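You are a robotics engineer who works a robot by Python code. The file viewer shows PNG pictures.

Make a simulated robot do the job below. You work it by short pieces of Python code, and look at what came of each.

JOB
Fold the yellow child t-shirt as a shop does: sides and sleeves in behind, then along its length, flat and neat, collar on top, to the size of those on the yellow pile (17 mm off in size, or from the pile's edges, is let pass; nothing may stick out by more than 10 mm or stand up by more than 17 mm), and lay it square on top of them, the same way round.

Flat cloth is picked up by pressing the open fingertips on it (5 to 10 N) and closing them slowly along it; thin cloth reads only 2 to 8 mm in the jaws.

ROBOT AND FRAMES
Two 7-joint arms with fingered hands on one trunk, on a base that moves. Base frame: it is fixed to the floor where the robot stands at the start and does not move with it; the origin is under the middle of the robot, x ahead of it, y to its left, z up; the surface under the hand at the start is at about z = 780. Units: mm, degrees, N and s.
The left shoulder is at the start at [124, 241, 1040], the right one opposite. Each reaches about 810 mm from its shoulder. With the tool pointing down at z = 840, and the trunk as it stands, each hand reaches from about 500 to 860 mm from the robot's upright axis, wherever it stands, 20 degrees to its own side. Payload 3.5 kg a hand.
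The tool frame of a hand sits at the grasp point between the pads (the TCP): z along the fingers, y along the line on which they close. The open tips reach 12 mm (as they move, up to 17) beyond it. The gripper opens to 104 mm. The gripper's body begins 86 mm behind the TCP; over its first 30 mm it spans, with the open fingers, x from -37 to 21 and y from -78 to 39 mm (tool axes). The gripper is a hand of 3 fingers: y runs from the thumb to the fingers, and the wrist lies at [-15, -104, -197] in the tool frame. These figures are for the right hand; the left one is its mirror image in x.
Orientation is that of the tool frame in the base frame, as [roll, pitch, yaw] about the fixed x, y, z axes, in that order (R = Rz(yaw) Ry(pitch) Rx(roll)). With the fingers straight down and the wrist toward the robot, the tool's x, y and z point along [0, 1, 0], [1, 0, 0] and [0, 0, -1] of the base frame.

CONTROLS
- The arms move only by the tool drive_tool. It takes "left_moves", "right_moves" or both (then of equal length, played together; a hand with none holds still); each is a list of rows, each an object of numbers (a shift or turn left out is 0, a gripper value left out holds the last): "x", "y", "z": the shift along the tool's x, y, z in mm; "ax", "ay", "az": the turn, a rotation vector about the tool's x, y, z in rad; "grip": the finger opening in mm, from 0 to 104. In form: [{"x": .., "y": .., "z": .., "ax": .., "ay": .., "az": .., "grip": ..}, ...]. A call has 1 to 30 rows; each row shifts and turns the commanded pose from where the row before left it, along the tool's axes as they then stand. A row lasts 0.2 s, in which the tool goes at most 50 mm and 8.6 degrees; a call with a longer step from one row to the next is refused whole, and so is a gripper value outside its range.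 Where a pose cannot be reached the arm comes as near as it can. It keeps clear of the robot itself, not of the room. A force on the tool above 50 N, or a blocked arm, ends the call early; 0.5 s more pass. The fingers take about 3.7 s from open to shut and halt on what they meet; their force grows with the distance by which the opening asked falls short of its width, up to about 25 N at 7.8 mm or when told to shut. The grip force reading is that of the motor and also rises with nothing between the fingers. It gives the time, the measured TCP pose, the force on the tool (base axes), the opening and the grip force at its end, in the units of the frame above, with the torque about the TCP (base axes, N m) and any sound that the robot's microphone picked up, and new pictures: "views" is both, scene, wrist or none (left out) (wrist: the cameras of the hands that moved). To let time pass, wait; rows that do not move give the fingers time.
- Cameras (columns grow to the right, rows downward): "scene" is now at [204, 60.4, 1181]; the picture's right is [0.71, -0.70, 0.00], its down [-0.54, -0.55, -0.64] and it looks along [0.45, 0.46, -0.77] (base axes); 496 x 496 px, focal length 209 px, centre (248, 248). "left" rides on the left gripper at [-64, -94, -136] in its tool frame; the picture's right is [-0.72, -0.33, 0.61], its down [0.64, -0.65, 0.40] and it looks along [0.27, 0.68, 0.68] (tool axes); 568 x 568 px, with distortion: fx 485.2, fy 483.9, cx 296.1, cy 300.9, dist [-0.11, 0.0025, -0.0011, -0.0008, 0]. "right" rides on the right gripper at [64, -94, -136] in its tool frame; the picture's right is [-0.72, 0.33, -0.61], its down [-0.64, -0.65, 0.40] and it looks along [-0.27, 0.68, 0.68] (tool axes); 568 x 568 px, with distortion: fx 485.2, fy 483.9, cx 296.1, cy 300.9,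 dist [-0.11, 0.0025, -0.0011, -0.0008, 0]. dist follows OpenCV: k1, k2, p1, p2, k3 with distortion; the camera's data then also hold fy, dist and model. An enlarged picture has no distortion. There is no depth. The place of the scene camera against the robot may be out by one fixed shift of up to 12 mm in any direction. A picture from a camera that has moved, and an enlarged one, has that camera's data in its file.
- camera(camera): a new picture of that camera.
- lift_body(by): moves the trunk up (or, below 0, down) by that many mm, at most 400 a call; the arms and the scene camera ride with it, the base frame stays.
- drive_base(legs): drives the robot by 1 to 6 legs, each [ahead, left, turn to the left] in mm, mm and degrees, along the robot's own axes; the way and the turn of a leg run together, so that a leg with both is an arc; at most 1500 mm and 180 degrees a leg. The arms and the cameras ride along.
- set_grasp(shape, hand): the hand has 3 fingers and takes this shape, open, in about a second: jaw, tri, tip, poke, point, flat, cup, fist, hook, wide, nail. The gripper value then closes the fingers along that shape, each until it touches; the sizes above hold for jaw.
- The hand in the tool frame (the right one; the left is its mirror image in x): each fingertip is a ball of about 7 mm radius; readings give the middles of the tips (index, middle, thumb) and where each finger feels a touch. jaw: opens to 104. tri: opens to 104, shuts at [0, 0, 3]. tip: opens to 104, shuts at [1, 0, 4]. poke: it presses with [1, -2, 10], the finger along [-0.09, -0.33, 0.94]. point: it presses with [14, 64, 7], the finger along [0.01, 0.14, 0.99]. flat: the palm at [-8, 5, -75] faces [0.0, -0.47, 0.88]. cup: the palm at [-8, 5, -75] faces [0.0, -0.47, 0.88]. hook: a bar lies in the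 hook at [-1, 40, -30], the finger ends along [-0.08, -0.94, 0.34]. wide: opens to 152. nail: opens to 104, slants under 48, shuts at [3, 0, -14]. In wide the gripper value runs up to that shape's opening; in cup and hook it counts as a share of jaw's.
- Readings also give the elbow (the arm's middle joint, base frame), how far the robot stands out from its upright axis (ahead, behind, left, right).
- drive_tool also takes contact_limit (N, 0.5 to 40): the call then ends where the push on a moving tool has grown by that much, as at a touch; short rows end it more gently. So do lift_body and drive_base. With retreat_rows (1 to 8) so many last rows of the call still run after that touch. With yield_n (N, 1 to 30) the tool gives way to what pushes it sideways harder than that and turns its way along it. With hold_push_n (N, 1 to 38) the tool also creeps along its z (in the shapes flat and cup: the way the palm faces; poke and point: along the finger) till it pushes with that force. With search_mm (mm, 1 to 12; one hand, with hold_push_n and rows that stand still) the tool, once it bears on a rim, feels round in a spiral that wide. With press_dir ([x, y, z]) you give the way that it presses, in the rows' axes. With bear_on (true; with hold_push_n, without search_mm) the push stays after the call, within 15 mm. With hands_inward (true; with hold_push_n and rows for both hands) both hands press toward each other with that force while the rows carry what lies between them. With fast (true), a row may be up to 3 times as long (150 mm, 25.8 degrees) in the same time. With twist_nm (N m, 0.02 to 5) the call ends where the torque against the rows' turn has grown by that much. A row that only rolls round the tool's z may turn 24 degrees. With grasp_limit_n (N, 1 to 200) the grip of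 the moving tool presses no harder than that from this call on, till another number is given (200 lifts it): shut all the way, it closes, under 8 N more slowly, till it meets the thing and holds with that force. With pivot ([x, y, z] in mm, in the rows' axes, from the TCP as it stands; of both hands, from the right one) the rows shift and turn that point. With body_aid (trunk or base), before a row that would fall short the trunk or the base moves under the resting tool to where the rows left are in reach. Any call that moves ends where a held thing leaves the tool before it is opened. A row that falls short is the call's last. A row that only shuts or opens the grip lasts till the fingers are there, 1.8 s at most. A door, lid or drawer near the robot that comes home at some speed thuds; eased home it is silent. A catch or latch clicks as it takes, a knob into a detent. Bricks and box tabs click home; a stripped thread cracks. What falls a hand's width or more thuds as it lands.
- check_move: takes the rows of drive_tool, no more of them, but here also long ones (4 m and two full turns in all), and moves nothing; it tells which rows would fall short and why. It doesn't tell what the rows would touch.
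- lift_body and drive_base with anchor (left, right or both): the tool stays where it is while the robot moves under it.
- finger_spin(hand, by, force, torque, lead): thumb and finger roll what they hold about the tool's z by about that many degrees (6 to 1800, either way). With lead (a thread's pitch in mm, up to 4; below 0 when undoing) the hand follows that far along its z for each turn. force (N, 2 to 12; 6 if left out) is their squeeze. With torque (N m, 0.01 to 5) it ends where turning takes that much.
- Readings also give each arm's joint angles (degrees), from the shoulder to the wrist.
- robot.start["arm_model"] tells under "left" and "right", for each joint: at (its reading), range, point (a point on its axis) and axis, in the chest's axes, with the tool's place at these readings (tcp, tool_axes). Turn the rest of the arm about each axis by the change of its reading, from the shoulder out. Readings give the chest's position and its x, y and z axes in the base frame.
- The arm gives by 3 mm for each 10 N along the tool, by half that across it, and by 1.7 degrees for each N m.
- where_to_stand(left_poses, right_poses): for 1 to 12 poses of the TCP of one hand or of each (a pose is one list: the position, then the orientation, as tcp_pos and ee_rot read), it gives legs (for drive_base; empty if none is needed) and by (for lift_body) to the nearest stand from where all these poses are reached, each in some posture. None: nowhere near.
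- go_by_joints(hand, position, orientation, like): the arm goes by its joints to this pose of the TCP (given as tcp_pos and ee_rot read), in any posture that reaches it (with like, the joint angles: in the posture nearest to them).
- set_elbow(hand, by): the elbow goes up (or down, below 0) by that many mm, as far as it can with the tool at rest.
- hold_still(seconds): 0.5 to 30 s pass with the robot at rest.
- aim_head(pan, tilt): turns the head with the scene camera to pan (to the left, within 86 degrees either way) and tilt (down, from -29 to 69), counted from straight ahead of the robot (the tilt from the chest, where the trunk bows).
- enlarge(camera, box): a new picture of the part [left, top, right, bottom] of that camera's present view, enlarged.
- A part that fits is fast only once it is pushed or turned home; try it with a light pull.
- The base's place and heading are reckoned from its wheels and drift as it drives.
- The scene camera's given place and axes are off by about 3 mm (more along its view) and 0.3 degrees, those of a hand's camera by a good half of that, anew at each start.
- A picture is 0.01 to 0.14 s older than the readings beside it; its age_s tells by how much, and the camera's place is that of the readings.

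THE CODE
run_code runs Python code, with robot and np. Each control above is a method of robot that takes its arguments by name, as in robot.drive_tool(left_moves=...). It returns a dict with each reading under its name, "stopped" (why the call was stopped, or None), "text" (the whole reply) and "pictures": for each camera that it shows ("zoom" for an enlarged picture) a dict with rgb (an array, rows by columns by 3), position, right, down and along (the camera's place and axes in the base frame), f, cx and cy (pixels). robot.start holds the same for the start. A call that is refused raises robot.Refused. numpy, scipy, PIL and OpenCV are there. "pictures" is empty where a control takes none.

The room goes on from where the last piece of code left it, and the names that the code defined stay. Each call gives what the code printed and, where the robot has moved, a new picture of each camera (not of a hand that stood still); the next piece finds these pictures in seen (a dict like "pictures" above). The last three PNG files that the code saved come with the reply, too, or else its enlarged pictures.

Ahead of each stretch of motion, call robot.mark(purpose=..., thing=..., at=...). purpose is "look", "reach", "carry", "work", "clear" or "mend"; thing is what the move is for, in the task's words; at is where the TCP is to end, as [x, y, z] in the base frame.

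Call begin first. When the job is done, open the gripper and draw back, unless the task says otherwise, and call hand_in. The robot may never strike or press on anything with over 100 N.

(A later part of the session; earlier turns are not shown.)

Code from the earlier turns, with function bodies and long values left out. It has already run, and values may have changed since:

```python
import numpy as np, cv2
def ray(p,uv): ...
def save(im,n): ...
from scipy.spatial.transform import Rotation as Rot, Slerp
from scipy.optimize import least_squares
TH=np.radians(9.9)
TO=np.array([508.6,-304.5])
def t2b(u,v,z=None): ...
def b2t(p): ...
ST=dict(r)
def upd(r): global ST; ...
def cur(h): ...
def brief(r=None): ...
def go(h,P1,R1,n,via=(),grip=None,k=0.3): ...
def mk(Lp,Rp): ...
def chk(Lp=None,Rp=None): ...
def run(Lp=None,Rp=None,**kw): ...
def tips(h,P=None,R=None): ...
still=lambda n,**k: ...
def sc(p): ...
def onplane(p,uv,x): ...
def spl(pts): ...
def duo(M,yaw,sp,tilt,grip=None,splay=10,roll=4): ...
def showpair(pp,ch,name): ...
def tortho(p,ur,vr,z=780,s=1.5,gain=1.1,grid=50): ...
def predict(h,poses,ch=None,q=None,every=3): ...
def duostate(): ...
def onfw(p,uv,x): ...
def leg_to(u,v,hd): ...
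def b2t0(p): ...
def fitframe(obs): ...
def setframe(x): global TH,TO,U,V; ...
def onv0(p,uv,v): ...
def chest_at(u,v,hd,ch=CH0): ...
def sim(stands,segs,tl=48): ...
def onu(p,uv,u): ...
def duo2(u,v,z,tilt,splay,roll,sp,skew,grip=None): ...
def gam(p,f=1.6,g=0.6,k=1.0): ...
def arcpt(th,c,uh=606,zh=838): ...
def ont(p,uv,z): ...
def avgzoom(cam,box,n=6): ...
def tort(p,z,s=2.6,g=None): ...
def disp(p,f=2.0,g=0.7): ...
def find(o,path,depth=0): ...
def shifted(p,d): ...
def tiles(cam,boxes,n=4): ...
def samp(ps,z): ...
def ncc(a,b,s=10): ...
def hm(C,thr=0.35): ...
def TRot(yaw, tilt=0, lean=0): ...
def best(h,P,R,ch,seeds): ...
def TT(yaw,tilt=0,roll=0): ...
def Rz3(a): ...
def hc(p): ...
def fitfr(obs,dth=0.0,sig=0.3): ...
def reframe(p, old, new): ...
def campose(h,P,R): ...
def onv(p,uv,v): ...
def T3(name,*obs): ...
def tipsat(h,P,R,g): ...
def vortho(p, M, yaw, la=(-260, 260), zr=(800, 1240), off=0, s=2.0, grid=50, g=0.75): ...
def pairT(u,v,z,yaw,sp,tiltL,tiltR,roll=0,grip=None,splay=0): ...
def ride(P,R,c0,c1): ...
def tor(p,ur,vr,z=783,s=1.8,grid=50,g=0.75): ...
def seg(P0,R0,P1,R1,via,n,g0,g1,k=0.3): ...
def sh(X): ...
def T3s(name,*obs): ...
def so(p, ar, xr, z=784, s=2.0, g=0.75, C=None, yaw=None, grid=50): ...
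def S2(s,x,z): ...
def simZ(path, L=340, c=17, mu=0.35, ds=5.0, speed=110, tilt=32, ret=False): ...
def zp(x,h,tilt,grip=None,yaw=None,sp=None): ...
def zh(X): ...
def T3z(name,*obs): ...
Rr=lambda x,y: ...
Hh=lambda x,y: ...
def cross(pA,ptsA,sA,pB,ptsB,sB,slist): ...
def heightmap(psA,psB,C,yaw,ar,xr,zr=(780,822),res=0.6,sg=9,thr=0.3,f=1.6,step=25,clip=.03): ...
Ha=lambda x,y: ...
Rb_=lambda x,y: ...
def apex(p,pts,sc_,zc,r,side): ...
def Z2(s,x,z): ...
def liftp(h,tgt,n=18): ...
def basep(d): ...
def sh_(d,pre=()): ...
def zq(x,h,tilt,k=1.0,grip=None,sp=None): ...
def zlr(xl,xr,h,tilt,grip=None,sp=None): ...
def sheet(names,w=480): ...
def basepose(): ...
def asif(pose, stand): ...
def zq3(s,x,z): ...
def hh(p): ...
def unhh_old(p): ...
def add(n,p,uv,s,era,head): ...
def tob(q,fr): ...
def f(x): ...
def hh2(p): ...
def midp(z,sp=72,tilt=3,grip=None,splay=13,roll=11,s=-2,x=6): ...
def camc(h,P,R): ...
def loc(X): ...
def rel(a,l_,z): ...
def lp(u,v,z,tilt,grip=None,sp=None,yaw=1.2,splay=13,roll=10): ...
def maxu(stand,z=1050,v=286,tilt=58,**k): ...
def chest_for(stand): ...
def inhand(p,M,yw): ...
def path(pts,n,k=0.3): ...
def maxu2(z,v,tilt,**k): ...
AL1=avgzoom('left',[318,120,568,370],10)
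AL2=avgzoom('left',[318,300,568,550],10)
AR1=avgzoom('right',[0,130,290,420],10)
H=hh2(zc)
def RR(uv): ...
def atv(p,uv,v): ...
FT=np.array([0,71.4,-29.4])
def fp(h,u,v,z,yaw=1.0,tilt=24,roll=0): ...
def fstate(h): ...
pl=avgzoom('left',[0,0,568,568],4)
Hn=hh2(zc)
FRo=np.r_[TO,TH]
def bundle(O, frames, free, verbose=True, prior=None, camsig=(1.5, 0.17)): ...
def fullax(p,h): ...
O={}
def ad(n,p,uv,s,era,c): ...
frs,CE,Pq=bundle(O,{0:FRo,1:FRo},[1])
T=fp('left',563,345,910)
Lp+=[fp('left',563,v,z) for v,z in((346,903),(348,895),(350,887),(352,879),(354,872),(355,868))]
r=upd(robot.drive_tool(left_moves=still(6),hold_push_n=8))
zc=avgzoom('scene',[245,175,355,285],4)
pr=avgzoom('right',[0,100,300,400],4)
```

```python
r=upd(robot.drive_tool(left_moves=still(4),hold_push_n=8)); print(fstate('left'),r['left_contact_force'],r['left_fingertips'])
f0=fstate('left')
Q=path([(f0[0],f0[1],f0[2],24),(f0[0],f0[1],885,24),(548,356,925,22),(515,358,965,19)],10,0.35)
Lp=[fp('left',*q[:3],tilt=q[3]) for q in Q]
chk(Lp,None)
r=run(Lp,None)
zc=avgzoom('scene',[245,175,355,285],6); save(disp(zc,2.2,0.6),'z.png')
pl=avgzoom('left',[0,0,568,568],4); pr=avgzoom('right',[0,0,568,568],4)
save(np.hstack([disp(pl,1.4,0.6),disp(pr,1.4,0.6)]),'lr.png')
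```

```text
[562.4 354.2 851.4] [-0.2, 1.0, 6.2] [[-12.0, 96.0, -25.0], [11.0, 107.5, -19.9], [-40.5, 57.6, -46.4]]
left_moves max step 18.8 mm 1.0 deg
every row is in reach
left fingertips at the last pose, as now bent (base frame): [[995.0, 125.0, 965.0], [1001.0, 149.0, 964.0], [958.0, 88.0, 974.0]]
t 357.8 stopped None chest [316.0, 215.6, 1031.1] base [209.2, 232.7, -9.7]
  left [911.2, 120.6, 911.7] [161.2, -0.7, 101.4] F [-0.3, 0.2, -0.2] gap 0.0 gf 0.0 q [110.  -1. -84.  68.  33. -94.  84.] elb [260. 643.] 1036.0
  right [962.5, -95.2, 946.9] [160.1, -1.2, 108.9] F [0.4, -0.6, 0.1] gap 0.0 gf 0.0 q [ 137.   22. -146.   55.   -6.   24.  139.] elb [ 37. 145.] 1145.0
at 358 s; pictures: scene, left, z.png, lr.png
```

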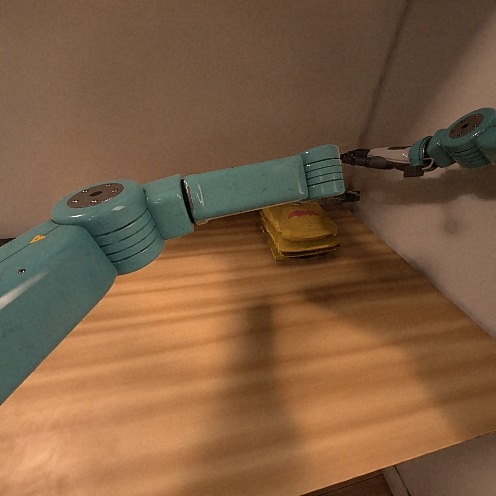

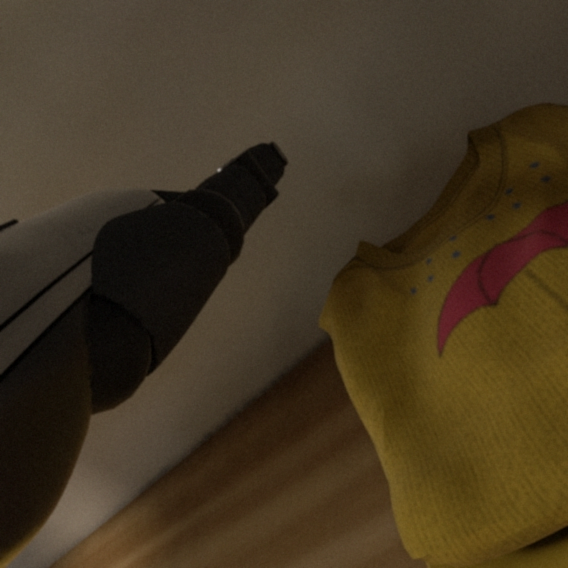

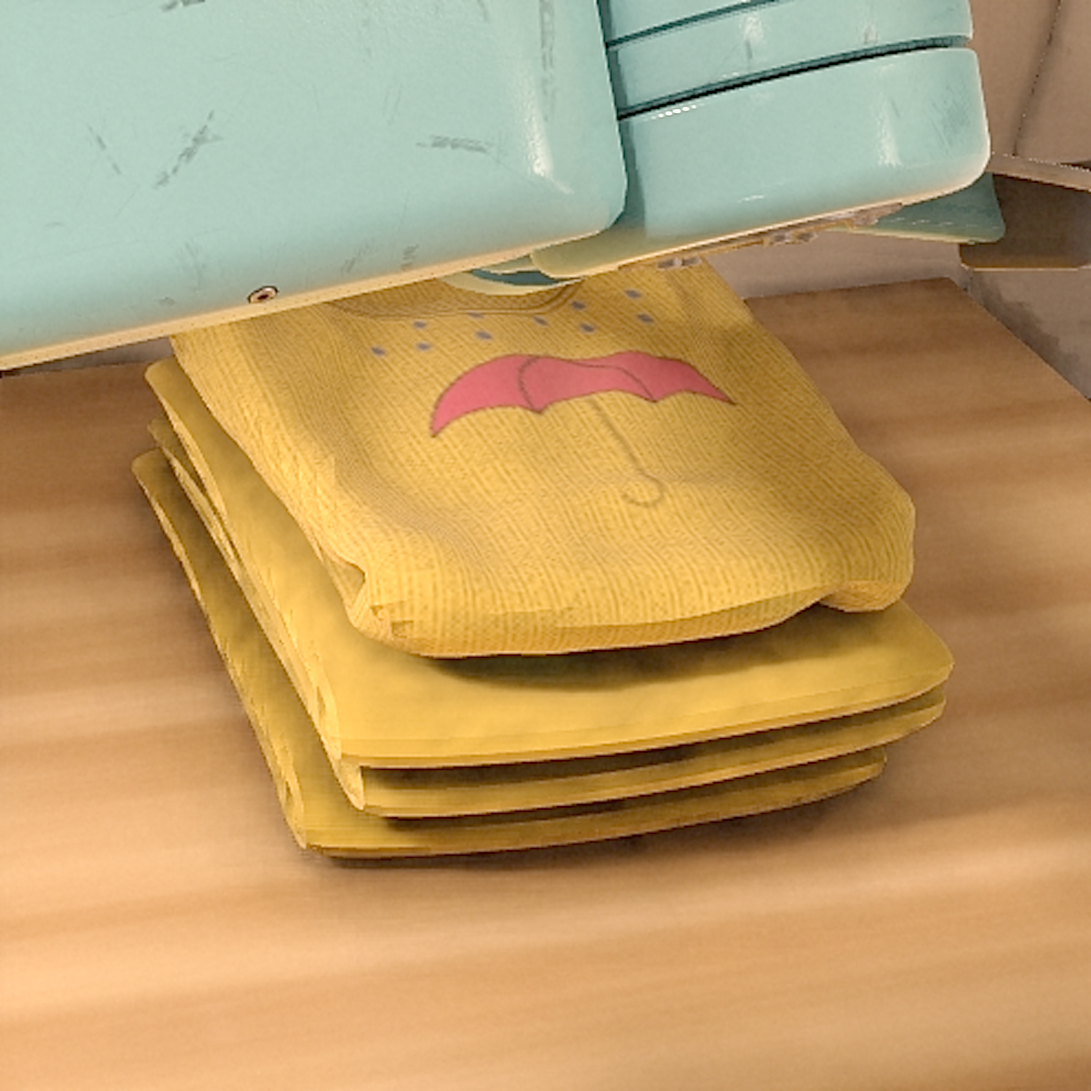

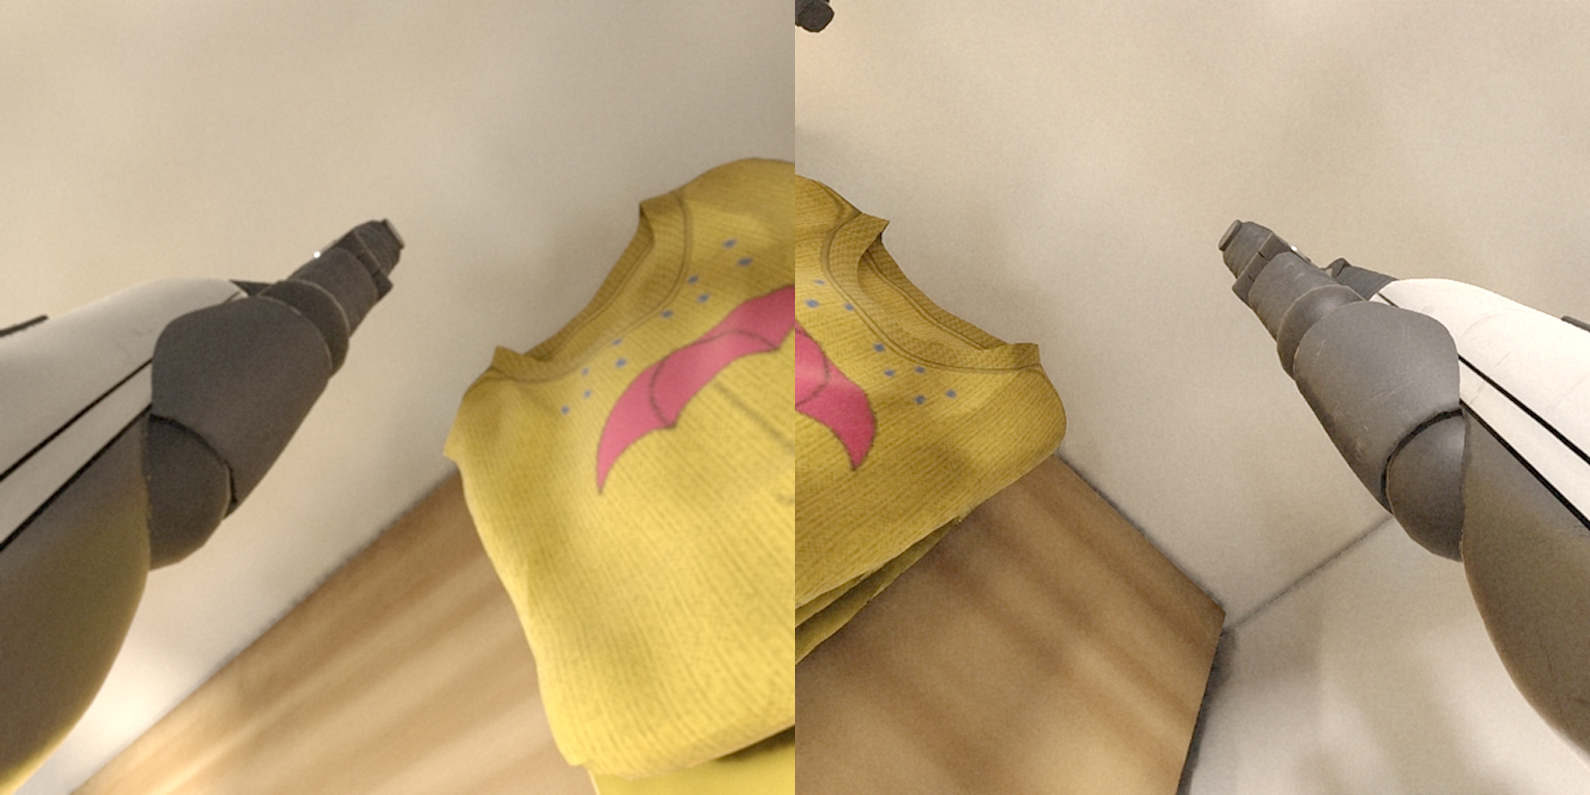

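```python
def cc(p,c):
    A=np.array([p['right'],p['down'],p['along']],float).T; e=CE[['left','right','head'].index(c)]; q=dict(p); q['position']=np.asarray(p['position'])+A@e[:3]
    Q=Rot.from_rotvec(A@np.radians(e[3:])).as_matrix()
    for k in('right','down','along'): q[k]=Q@np.asarray(p[k])
    return q
PL,PR,H=cc(pl,'left'),cc(pr,'right'),cc(hh2(zc),'head')
for n,a,b in[('cL',(496,347),(888,221)),('cR',(640,203),(1040,346)),('dL3',(621,362),(813,303)),('dC',(668,314),(879,347)),('dR1',(729,244),(952,393))]: T3(n,(PL,a,1.4),(PR,(b[0]-795,b[1]),1.4))
T3('uL',(PL,(600,494),1.4),(H,(432,436),2.2)); T3('rL',(PL,(675,425),1.4),(H,(540,412),2.2)); T3('dL1',(PL,(566,410),1.4),(H,(379,351),2.2)); T3('kL',(PL,(578,763),1.4),(H,(393,625),2.2))
for z in(852,862,872): print(z,'L sil',[ont(PL,np.array(uv)/1.4,z)[:2].round().tolist() for uv in((444,452),(461,470),(480,540),(515,610),(538,680),(558,755))])
for z in(848,856): print(z,'head L',[ont(H,np.array(uv)/2.2,z)[:2].round().tolist() for uv in((172,345),(215,415),(290,510),(347,612),(430,657),(600,650),(760,630),(870,611))])
for uv in[(800,175),(830,187),(858,212)]: print('R cam, left shoulder',[atv(PR,np.array((uv[0]-795,uv[1]))/1.4,v).round().tolist() for v in(340,350,360)])
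for uv in[(755,157),(700,175),(793,163)]: print('L cam, right shoulder',[atv(PL,np.array(uv)/1.4,v).round().tolist() for v in(200,208,216)])
for z in(855,865,875): print(z,'R sil',[ont(PR,np.array((uv[0]-795,uv[1]))/1.4,z)[:2].round().tolist() for uv in((1066,420),(1055,458),(960,518),(880,565),(800,612))])
```

```text
cL [619.7 327.6] 865.7 [0. 0.]
cR [631.3 229.6] 866.7 [0.5 0.5]
dL3 [525. 287.] 873.4 [0.3 0.3]
dC [537.7 262.8] 868.2 [0.5 0.5]
dR1 [545.7 230.4] 869.6 [0.5 0.5]
uL [479.4 319. ] 870.3 [0.3 0.3]
rL [479.1 287.9] 874.5 [0.2 0.2]
dL1 [535.5 314.7] 865.1 [0.2 0.2]
kL [408.7 356.4] 866.2 [3. 3.]
852 L sil [[595.0, 382.0], [571.0, 376.0], [520.0, 376.0], [478.0, 370.0], [449.0, 370.0], [425.0, 371.0]]
862 L sil [[578.0, 376.0], [556.0, 370.0], [508.0, 370.0], [468.0, 365.0], [441.0, 364.0], [419.0, 365.0]]
872 L sil [[561.0, 370.0], [540.0, 364.0], [496.0, 365.0], [459.0, 360.0], [433.0, 359.0], [413.0, 360.0]]
848 head L [[581.0, 366.0], [537.0, 364.0], [484.0, 357.0], [435.0, 356.0], [412.0, 341.0], [406.0, 297.0], [405.0, 252.0], [407.0, 219.0]]
856 head L [[567.0, 370.0], [525.0, 368.0], [473.0, 361.0], [425.0, 360.0], [402.0, 346.0], [396.0, 302.0], [396.0, 259.0], [398.0, 227.0]]
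R cam, left shoulder [[565.0, 340.0, 886.0], [580.0, 350.0, 876.0], [595.0, 360.0, 866.0]]
R cam, left shoulder [[586.0, 340.0, 878.0], [602.0, 350.0, 868.0], [618.0, 360.0, 858.0]]
R cam, left shoulder [[615.0, 340.0, 860.0], [632.0, 350.0, 849.0], [650.0, 360.0, 838.0]]
L cam, right shoulder [[568.0, 200.0, 877.0], [547.0, 208.0, 889.0], [525.0, 216.0, 901.0]]
L cam, right shoulder [[634.0, 200.0, 855.0], [606.0, 208.0, 868.0], [579.0, 216.0, 882.0]]
L cam, right shoulder [[544.0, 200.0, 879.0], [525.0, 208.0, 890.0], [505.0, 216.0, 902.0]]
855 R sil [[614.0, 191.0], [582.0, 180.0], [511.0, 190.0], [472.0, 196.0], [443.0, 201.0]]
865 R sil [[598.0, 190.0], [568.0, 180.0], [501.0, 189.0], [464.0, 195.0], [437.0, 200.0]]
875 R sil [[583.0, 189.0], [555.0, 180.0], [491.0, 188.0], [457.0, 194.0], [431.0, 198.0]]
at 358 s; pictures: none, as the robot has not moved
```

```python
b=cc(avgzoom('right',[0,240,260,500],10),'right'); a=cc(avgzoom('left',[290,220,470,400],10),'left'); zc=cc(hh2(avgzoom('scene',[252,195,312,255],10)),'head')
save(disp(b,1.8,0.55),'b.png'); save(disp(a,1.6,0.55),'a.png'); save(disp(zc,2.0,0.6),'c.png')
print(b2t(a['position']),a['position'][2],b2t(b['position']),b['position'][2],b2t(zc['position']),zc['position'][2])
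```

```text
[327.4 289.3] 1007.6191775922288 [325.  176.6] 1045.6524024955581 [ 18.6 528.8] 1181.4391446075915
at 358 s; pictures: b.png, a.png, c.png
```

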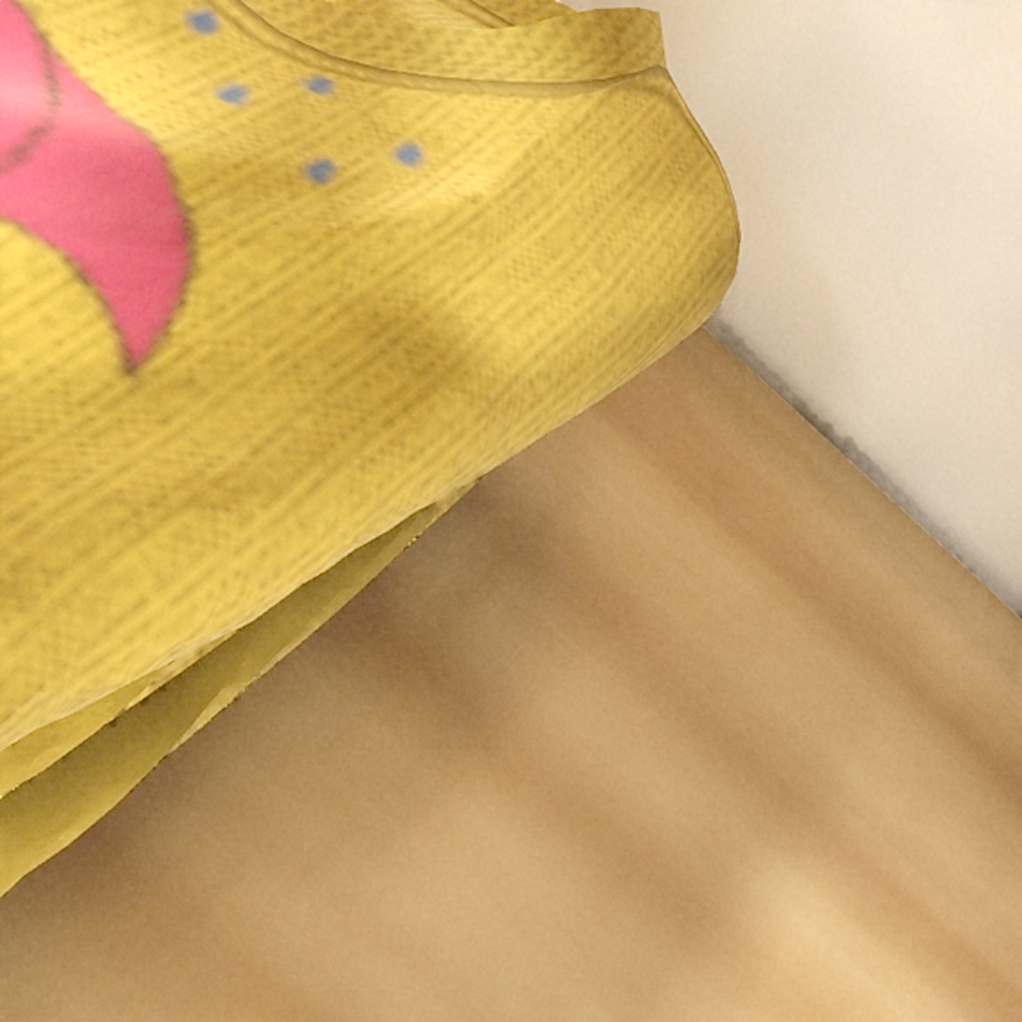

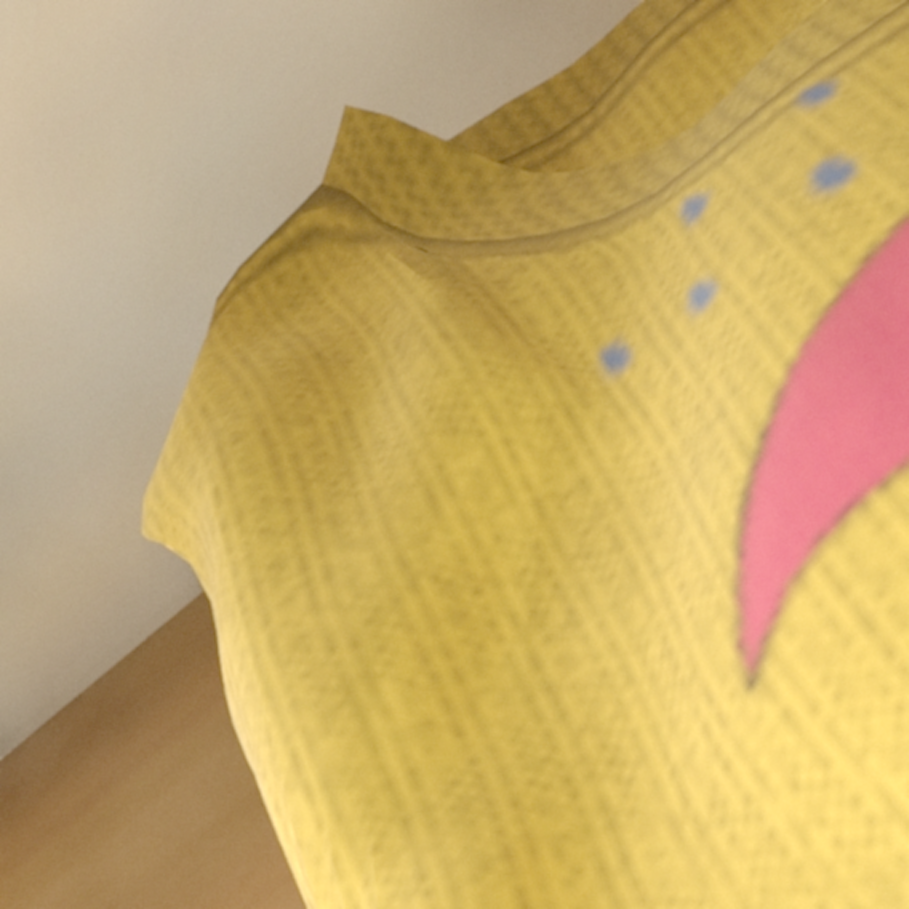

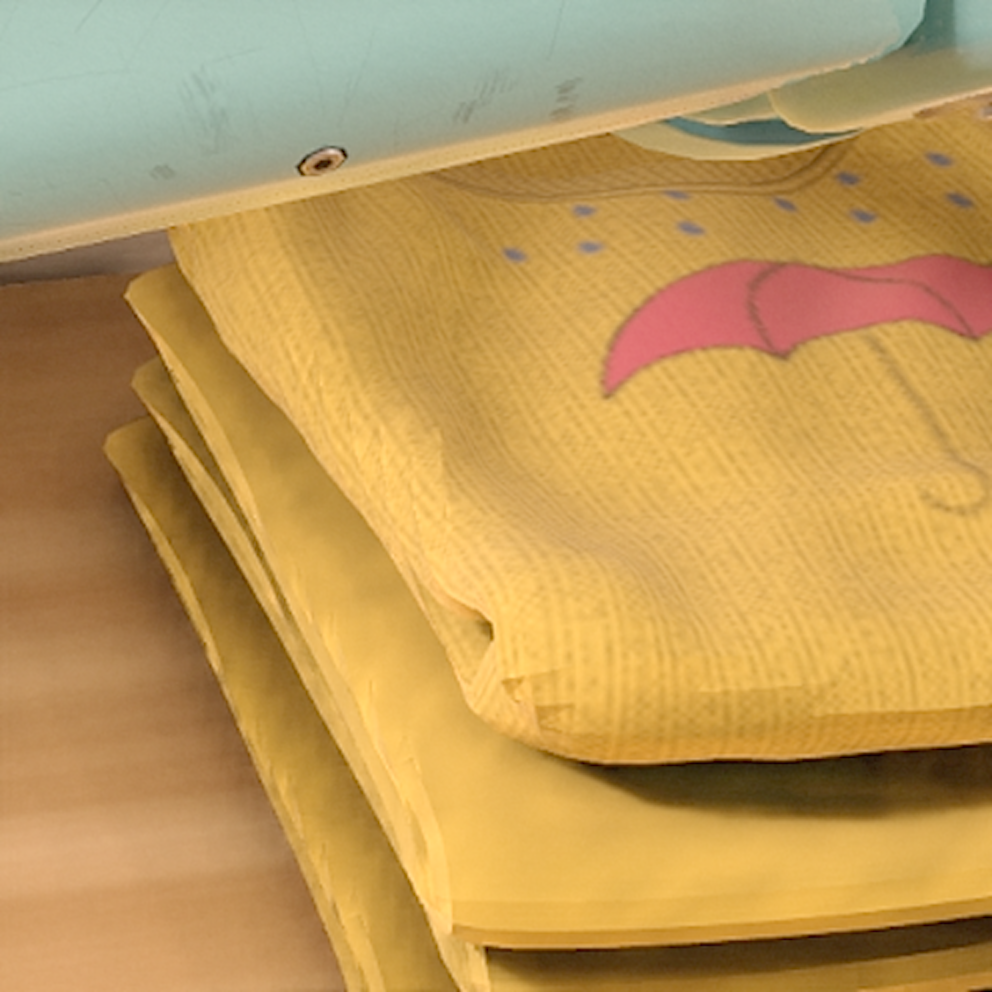

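```python
print('packet R',[ont(b,np.array(uv)/1.8,865)[:2].round(1).tolist() for uv in((740,240),(728,295),(700,330),(600,400),(480,478),(360,548),(240,628),(120,690),(0,752))])
print('top shirt R',[ont(b,np.array(uv)/1.8,828)[:2].round(1).tolist() for uv in((235,632),(120,715),(0,797))])
print('mid shirt R',[ont(b,np.array(uv)/1.8,810)[:2].round(1).tolist() for uv in((478,480),(400,558),(240,693),(120,800),(0,897))])
def lines(pA,ptsA,sA,pB,ptsB,sB,us,z0=845,z1=880):
    out=[]
    for u in us:
        ls=[]
        for p,pts,s_ in((pA,ptsA,sA),(pB,ptsB,sB)):
            Q=[]
            for z in(z0,z1):
                W=np.array([ont(p,np.array(uv)/s_,z) for uv in pts]); o=np.argsort(W[:,0]); Q.append(np.interp(u,W[o,0],W[o,1]))
            ls.append(Q)
        (a0,a1),(b0,b1)=ls; t=(b0-a0)/((a1-a0)-(b1-b0)); out.append((u,round(a0+t*(a1-a0),1),round(z0+(z1-z0)*t,1)))
    return out
print('left edge',lines(PL,((444,452),(461,470),(466,505),(480,540),(515,610),(538,680),(558,755)),1.4,zc,((168,232),(177,265),(232,352),(290,420),(360,515),(410,590),(468,705)),2.0,[440,470,500,530,555]))
print('pile top shirt L',[ont(zc,np.array(uv)/2.0,z)[:2].round(1).tolist() for uv,z in(((124,295),835),((200,420),830),((260,540),826),((330,660),824),((452,930),830))])
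print('corner',[ont(a,np.array((142,530))/1.6,z).round(1).tolist() for z in(850,858,866)])
```

```text
packet R [[596.2, 188.3], [581.3, 182.8], [568.6, 181.8], [539.1, 184.8], [510.9, 188.2], [488.7, 191.9], [468.9, 194.0], [453.7, 197.3], [440.6, 200.2]]
top shirt R [[497.4, 197.6], [477.5, 199.1], [460.1, 200.9]]
mid shirt R [[566.8, 191.8], [542.3, 191.0], [504.5, 192.2], [481.0, 192.4], [461.9, 193.5]]
left edge [(440, np.float64(364.7), np.float64(862.4)), (470, np.float64(366.0), np.float64(862.1)), (500, np.float64(369.0), np.float64(861.7)), (530, np.float64(370.8), np.float64(861.5)), (555, np.float64(373.3), np.float64(863.4))]
pile top shirt L [[585.4, 373.9], [546.8, 368.8], [512.1, 366.7], [477.2, 363.8], [398.3, 368.2]]
corner [[597.3, 383.9, 850.0], [583.6, 379.1, 858.0], [569.9, 374.3, 866.0]]
at 358 s; pictures: none, as the robot has not moved
```

```python
TIP=np.array([1,-2,10.]); DF=np.array([-0.09,-0.33,0.94]); DF/=np.linalg.norm(DF); TC=TIP-7*DF; WR=np.array([-15,-104,-197.])
def tdir(yaw,pitch): y=np.radians(yaw)+TH; p=np.radians(pitch); return np.array([np.cos(p)*np.cos(y),np.cos(p)*np.sin(y),-np.sin(p)])
def pokeR(wy,wp,fy,fp_):
    w=(TC-WR)/np.linalg.norm(TC-WR); return Rot.align_vectors([tdir(wy,wp),tdir(fy,fp_)],[w,DF],weights=[10,1])[0].as_matrix()
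def pk(u,v,z,R): return (t2b(u,v,z)-R@TC,R,None)
def tb(X): return np.r_[b2t(X),X[2]].round()
for par in[(15,25,64,18),(12,25,60,25),(15,22,60,32),(18,22,62,38)]:
    R=pokeR(*par); P,_,_=pk(560,216,853,R); d=R@DF
    print(par,'finger yaw %.0f pitch %.0f'%(np.degrees(np.arctan2(d[1],d[0])-TH),-np.degrees(np.arcsin(d[2]))),'wrist',tb(P+R@WR),'cam',tb(camc('right',P,R)),'thumb base',tb(P+R@[0,-55,-90]),'curled',tb(P+R@[-11,0,-30]),'turn',np.degrees(Rot.from_matrix(cur('right')[1].T@R).magnitude()).round())
    T0=pk(550,150,880,R); Rp=go('right',T0[0],T0[1],16)+[pk(555,165,853,R),pk(560,190,853,R),pk(560,216,853,R)]
    print(robot.check_move(**mk(None,Rp))['text'].split('\n')[0][:200]); predict('right',Rp,every=4)
```

```text
(15, 25, 64, 18) finger yaw 66 pitch 17 wrist [361. 163. 949.] cam [ 434.  194. 1005.] thumb base [467. 196. 905.] curled [531. 195. 854.] turn 96.0
right hand would fall short: row 9, 10, 11, 12, 13, 15 (row 9: joint 3, 7 at its end (1 is at the shoulder); short by 5.0 mm and 4.0 degrees; another posture of the arm reaches the last pose; with bod
  right 3 [ 133.   21. -145.   50.   -2.   24.  152.] err 0 elb [ 49. 147.] 1125
  right 7 [ 125.   18. -145.   43.   10.   23.  170.] err 8 elb [ 65. 152.] 1090
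  right 11 [ 122.   19. -145.   50.   38.   11.  170.] err 38 elb [ 66. 148.] 1074
  right 15 [ 121.   18. -145.   51.   57.    6.  170.] err 44 elb [ 72. 155.] 1066
  right 18 [ 118.   10. -145.   49.   60.    2.  170.] err 23 elb [ 93. 187.] 1055
(12, 25, 60, 25) finger yaw 64 pitch 24 wrist [359. 175. 948.] cam [ 429.  215. 1003.] thumb base [465. 203. 904.] curled [532. 195. 856.] turn 88.0
right hand would fall short: row 10, 12, 14 (row 10: joint 3, 7 at its end (1 is at the shoulder); short by 4.0 mm and 4.0 degrees; another posture of the arm reaches the last pose; with body_aid the 
  right 3 [ 133.   21. -145.   51.   -2.   22.  150.] err 0 elb [ 47. 146.] 1127
  right 7 [ 127.   19. -145.   46.    6.   19.  170.] err 0 elb [ 63. 152.] 1098
  right 11 [ 123.   18. -145.   49.   33.    9.  170.] err 24 elb [ 69. 153.] 1076
  right 15 [ 120.   16. -145.   49.   50.    4.  170.] err 28 elb [ 76. 160.] 1066
  right 18 [ 110.   15. -118.   44.   90.  -12.  108.] err 0 elb [ 88. 174.] 1021
(15, 22, 60, 32) finger yaw 67 pitch 32 wrist [356. 164. 937.] cam [414. 223. 988.] thumb base [463. 198. 898.] curled [534. 192. 858.] turn 74.0
every row is in reach
  right 3 [ 133.   21. -144.   51.   -2.   23.  147.] err 0 elb [ 47. 143.] 1124
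  right 7 [ 125.   20. -141.   45.    7.   20.  158.] err 0 elb [ 61. 147.] 1090
  right 11 [ 118.   17. -139.   39.   18.   16.  170.] err 0 elb [ 76. 158.] 1056
  right 15 [ 115.   13. -145.   35.   37.   15.  170.] err 1 elb [ 86. 172.] 1040
  right 18 [ 113.   12. -134.   42.   36.    2.  163.] err 0 elb [ 93. 183.] 1031
(18, 22, 62, 38) finger yaw 70 pitch 39 wrist [359. 153. 937.] cam [407. 225. 980.] thumb base [463. 194. 896.] curled [537. 190. 861.] turn 64.0
every row is in reach
  right 3 [ 132.   22. -143.   51.   -2.   23.  145.] err 0 elb [ 47. 143.] 1123
  right 7 [ 124.   20. -138.   43.    6.   22.  153.] err 0 elb [ 63. 146.] 1084
  right 11 [ 115.   17. -134.   33.   13.   20.  162.] err 0 elb [ 78. 160.] 1043
  right 15 [ 110.   14. -132.   25.   18.   21.  169.] err 0 elb [ 88. 176.] 1016
  right 18 [ 110.   12. -127.   38.   18.    7.  164.] err 0 elb [ 92. 183.] 1017
at 358 s; pictures: scene
```

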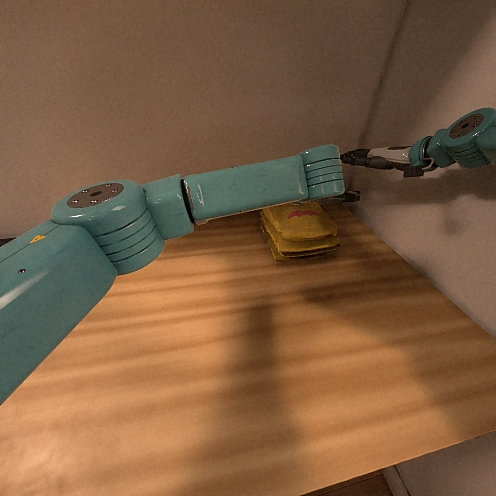

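```python
brief()
print(ST.keys())
```

```text
t 357.8 stopped None chest [316.0, 215.6, 1031.1] base [209.2, 232.7, -9.7]
  left [911.2, 120.6, 911.7] [161.2, -0.7, 101.4] F [-0.3, 0.2, -0.2] gap 0.0 gf 0.0 q [110.  -1. -84.  68.  33. -94.  84.] elb [260. 643.] 1036.0
  right [962.5, -95.2, 946.9] [160.1, -1.2, 108.9] F [0.4, -0.6, 0.1] gap 0.0 gf 0.0 q [ 137.   22. -146.   55.   -6.   24.  139.] elb [ 37. 145.] 1145.0
dict_keys(['stopped', 'text', 'clock', 'left_tcp_pos', 'left_ee_rot', 'left_contact_force', 'left_ft_torque', 'left_finger_gap', 'left_grip_force', 'left_shape', 'left_fingertips', 'left_joint angles', 'left_elbow', 'right_tcp_pos', 'right_ee_rot', 'right_contact_force', 'right_ft_torque', 'right_finger_gap', 'right_grip_force', 'right_shape', 'right_fingertips', 'right_joint angles', 'right_elbow', 'trunk travel left (down, up)', 'robot x, y, heading', 'stands out', 'chest position', 'chest axes', 'head pan, tilt', 'pictures', "left joints allow a turn about the tool's z of", "right joints allow a turn about the tool's z of", 'left_mean force', 'right_mean force', 'left_touch', 'right_touch', 'right hand out of reach, approached as far as the arm can', 'the right forearm leant on something, up to 29 N', 'stops so far', 'stopped in row 5 (right hand)', 'the right forearm leant on something, up to 14 N'])
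at 358 s; pictures: none, as the robot has not moved
```

```python
pH=robot.camera(camera='scene')['pictures']['scene']; pL=robot.camera(camera='left')['pictures']['left']; pR=robot.camera(camera='right')['pictures']['right']
save(gam(pH,1.8),'h.png'); save(gam(pL,1.6),'l.png'); save(gam(pR,1.6),'r.png')
for p in (pH,pL,pR): print(tb(np.array(p['position'])))
```

```text
[  20.  523. 1181.]
[ 326.  289. 1009.]
[ 327.  176. 1044.]
at 358 s; pictures: h.png, l.png, r.png
```

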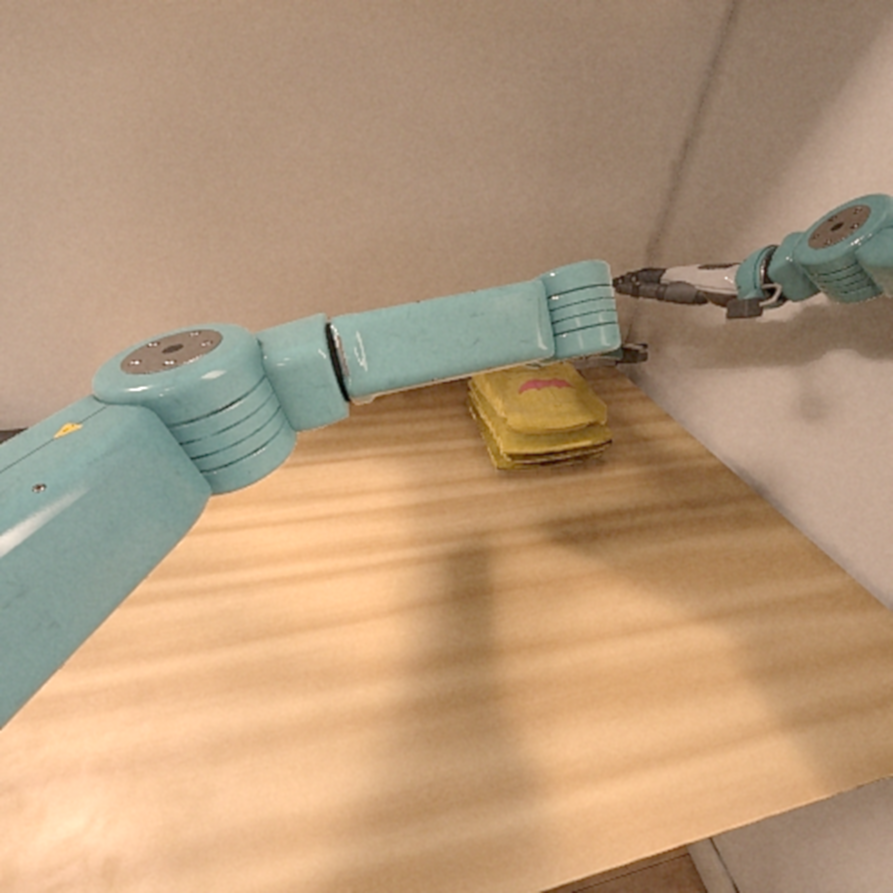

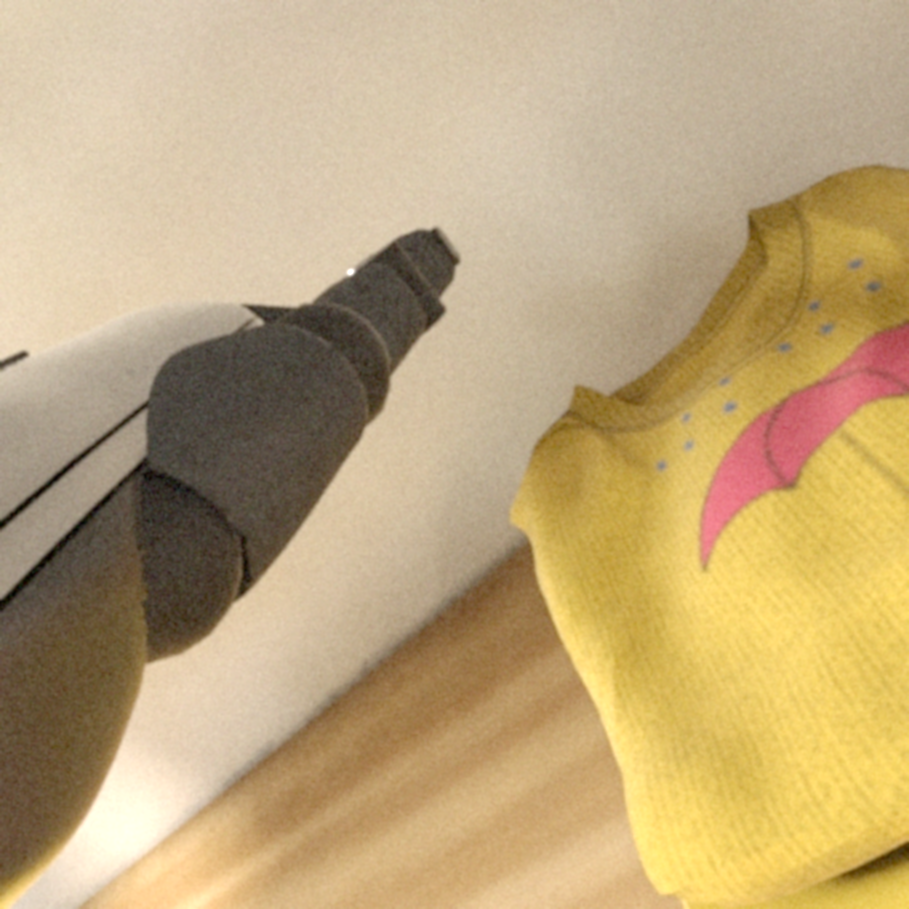

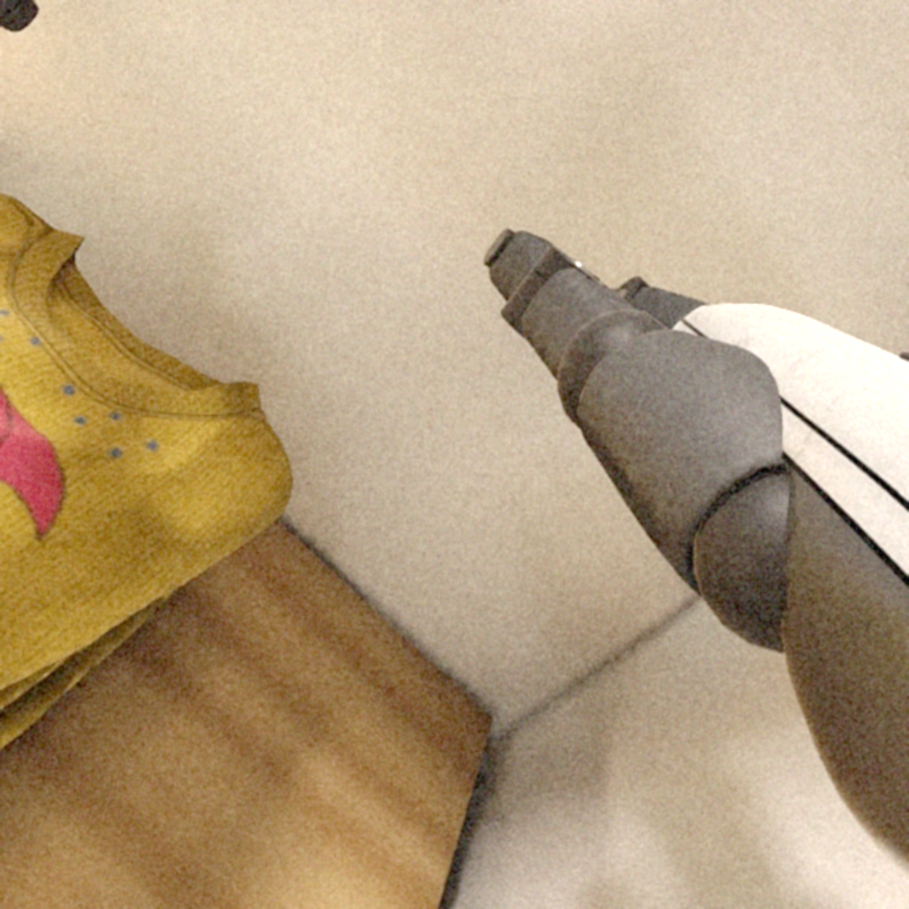

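```python
z=avgzoom('scene',[250,185,350,285],6)
save(disp(z,1.8,0.8),'z.png')
z2=avgzoom('right',[0,100,284,500],4)
save(disp(z2,1.6,0.8),'z2.png')
print(WR,DF,FT)
print(ST['right_fingertips'])
```

```text
[ -15. -104. -197.] [-0.1 -0.3  0.9] [  0.   71.4 -29.4]
[[12.4, 96.0, -23.7], [-12.5, 105.7, -20.0], [40.7, 57.3, -47.0]]
at 358 s; pictures: z.png, z2.png
```

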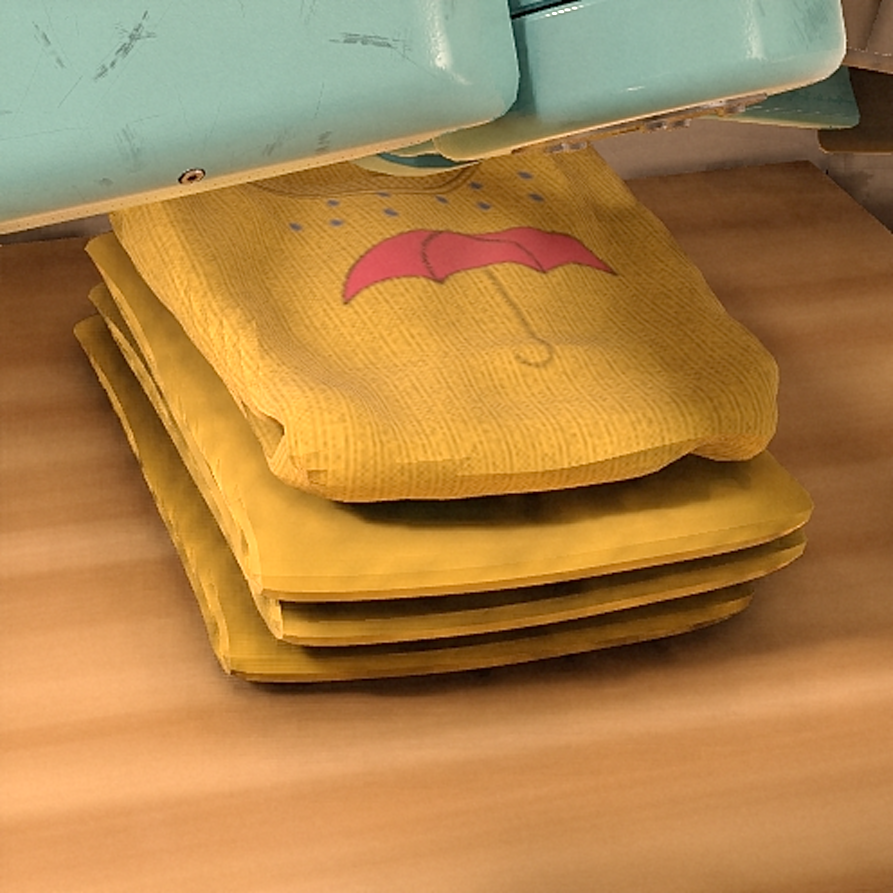

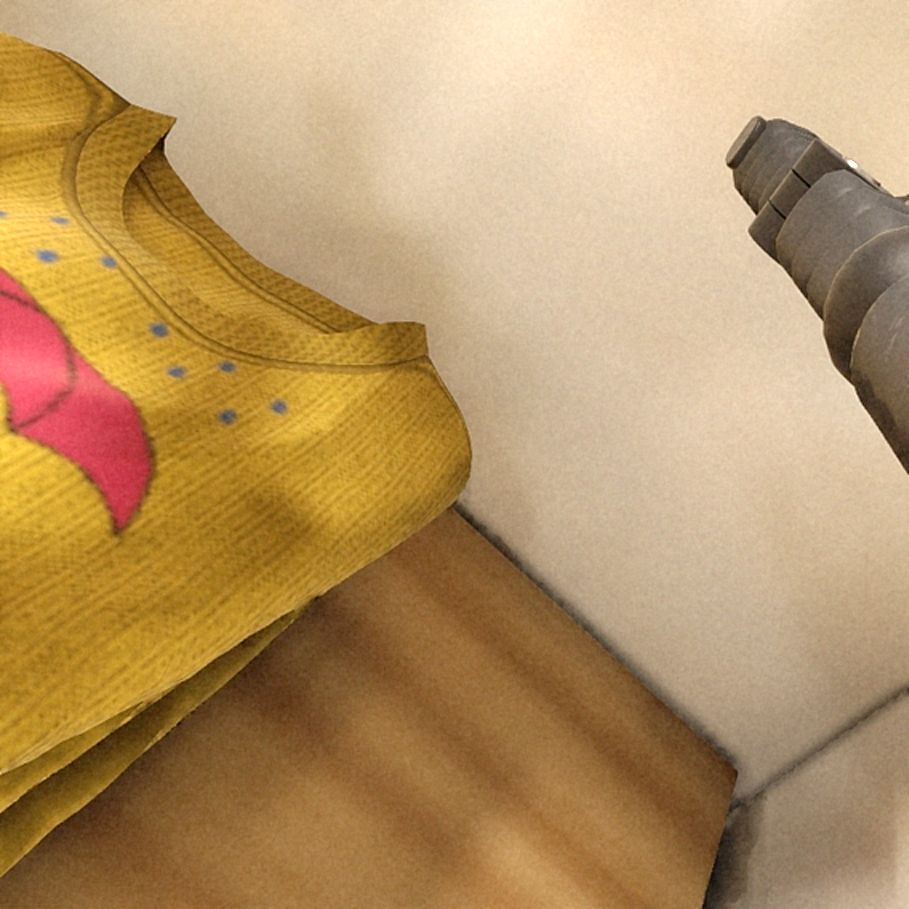

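```python
robot.mark(purpose='reach',thing='right shoulder fold of the yellow t-shirt',at=list(t2b(550,160,860)))
r=upd(robot.set_grasp(shape='poke',hand='right')); brief(r)
print(ST['right_fingertips'])
for name,R in [('a',pokeR(15,22,60,32)),('b',pokeR(18,22,62,38))]:
    for tgt in [(555,165,853),(560,216,853)]:
        P,_,_=pk(*tgt,R)
        print(name,tgt,'TCP',tb(P),'tips',[tb(x) for x in tips('right',P,R)],'wrist',tb(P+R@WR),'cam',tb(camc('right',P,R)))
```

```text
t 358.7 stopped None chest [316.0, 215.5, 1031.1] base [209.2, 232.7, -9.7]
  left [911.5, 120.4, 911.6] [161.2, -0.7, 101.4] F [-0.3, 0.2, -0.1] gap 0.0 gf 0.1 q [110.  -1. -84.  68.  33. -94.  84.] elb [260. 643.] 1036.0
  right [962.5, -95.2, 946.9] [160.1, -1.2, 108.9] F [0.6, -0.3, 0.4] gap 0.0 gf 0.1 q [ 137.   22. -146.   55.   -6.   24.  139.] elb [ 37. 145.] 1145.0
[[3.2, 3.7, 4.1], [-8.3, -3.0, -42.1], [11.0, 1.0, -38.0]]
a (555, 165, 853) TCP [552. 163. 853.] tips [array([558., 163., 854.]), array([521., 136., 866.]), array([533., 142., 881.])] wrist [351. 113. 937.] cam [409. 172. 988.]
a (560, 216, 853) TCP [557. 214. 853.] tips [array([563., 214., 854.]), array([526., 187., 866.]), array([538., 193., 881.])] wrist [356. 164. 937.] cam [414. 223. 988.]
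b (555, 165, 853) TCP [552. 162. 853.] tips [array([558., 164., 854.]), array([523., 135., 869.]), array([534., 144., 884.])] wrist [354. 102. 937.] cam [402. 174. 980.]
b (560, 216, 853) TCP [557. 213. 853.] tips [array([563., 215., 854.]), array([528., 186., 869.]), array([539., 195., 884.])] wrist [359. 153. 937.] cam [407. 225. 980.]
at 359 s; pictures: scene
```

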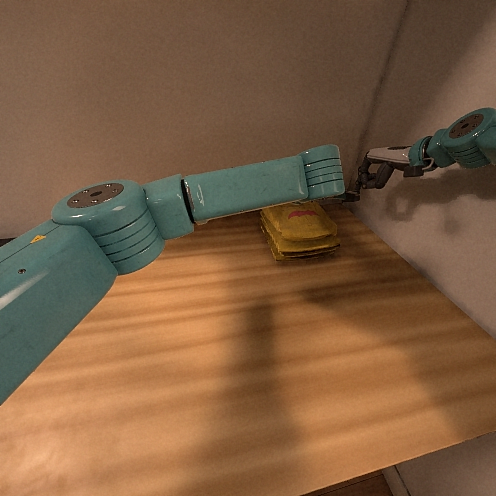

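```python
TC2=np.array(ST['right_fingertips'][0])
def pk2(u,v,z,R): return (t2b(u,v,z)-R@TC2,R,None)
def tipstate(): return tb(tips('right')[0])
RA=pokeR(15,22,60,32)
T0=pk2(556,160,856,RA)
Rp=go('right',T0[0],RA,14,via=[pk2(552,146,900,RA)[0]])
chk(None,Rp)
predict('right',Rp,every=2)
for p in Rp[::2]: print([tb(x) for x in tips('right',p[0],p[1])],tb(p[0]+p[1]@WR))
```

```text
right_moves max step 13.9 mm 6.7 deg
every row is in reach
right fingertips at the last pose, as now bent (base frame): [[1044.0, -56.0, 855.0], [1011.0, -89.0, 868.0], [1023.0, -81.0, 883.0]]
  right 1 [ 134.   21. -144.   51.   -5.   24.  142.] err 0 elb [ 45. 147.] 1132
  right 3 [ 128.   19. -142.   43.   -0.   25.  148.] err 0 elb [ 63. 154.] 1104
  right 5 [ 122.   16. -140.   35.    5.   25.  155.] err 0 elb [ 77. 164.] 1074
  right 7 [ 116.   14. -139.   29.    9.   24.  163.] err 0 elb [ 86. 173.] 1047
  right 9 [ 113.   13. -138.   28.   15.   20.  170.] err 0 elb [ 90. 178.] 1029
  right 11 [ 112.   12. -140.   31.   28.   15.  170.] err 0 elb [ 90. 178.] 1023
  right 13 [ 111.   13. -139.   33.   31.   13.  170.] err 0 elb [ 89. 176.] 1020
[array([476., 140., 943.]), array([456., 123., 983.]), array([458., 143., 982.])] [ 311.   92. 1094.]
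[array([494., 142., 932.]), array([472., 122., 970.]), array([476., 142., 971.])] [ 324.   89. 1075.]
[array([516., 146., 916.]), array([491., 122., 949.]), array([497., 140., 954.])] [ 338.   86. 1047.]
[array([533., 149., 900.]), array([505., 122., 928.]), array([514., 139., 936.])] [ 347.   87. 1018.]
[array([546., 153., 884.]), array([514., 125., 906.]), array([525., 138., 918.])] [352.  92. 989.]
[array([553., 157., 868.]), array([518., 129., 885.]), array([530., 138., 899.])] [352. 100. 960.]
[array([556., 160., 858.]), array([518., 132., 871.]), array([531., 139., 885.])] [349. 108. 942.]
at 359 s; pictures: scene
```

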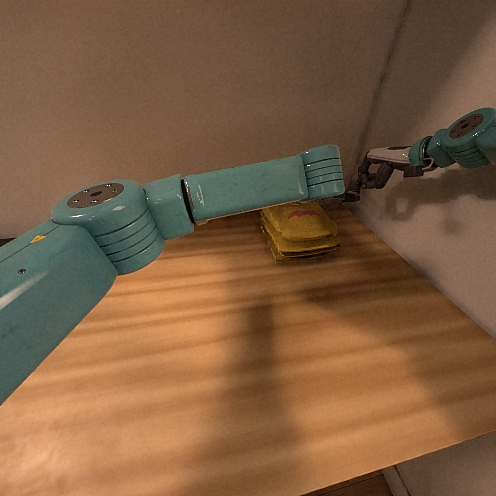

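```python
robot.mark(purpose='reach',thing='right shoulder fold of the yellow t-shirt',at=[float(x) for x in T0[0]])
r=run(None,Rp,views='none'); print(tipstate())
pR0=avgzoom('right',[0,0,568,568],3); pL0=avgzoom('left',[0,0,568,568],3)
save(disp(pR0,1.6,0.8),'r.png')
z=avgzoom('scene',[260,170,380,290],6); save(disp(z,1.8,0.8),'z.png')
```

```text
t 362.0 stopped None chest [316.2, 215.5, 1030.8] base [209.2, 232.7, -9.7]
  left [911.6, 120.4, 911.5] [161.2, -0.7, 101.4] F [-0.1, 0.1, 0.4] gap 0.0 gf 0.0 q [110.  -1. -84.  68.  33. -94.  84.] elb [260. 643.] 1036.0
  right [1037.7, -57.9, 855.1] [-178.6, -60.9, 52.7] F [0.2, -0.6, -1.5] gap 0.0 gf 0.1 q [ 111.   14. -136.   33.   26.   12.  173.] elb [ 88. 173.] 1019.0
[553. 160. 855.]
at 362 s; pictures: scene, right, r.png, z.png
```

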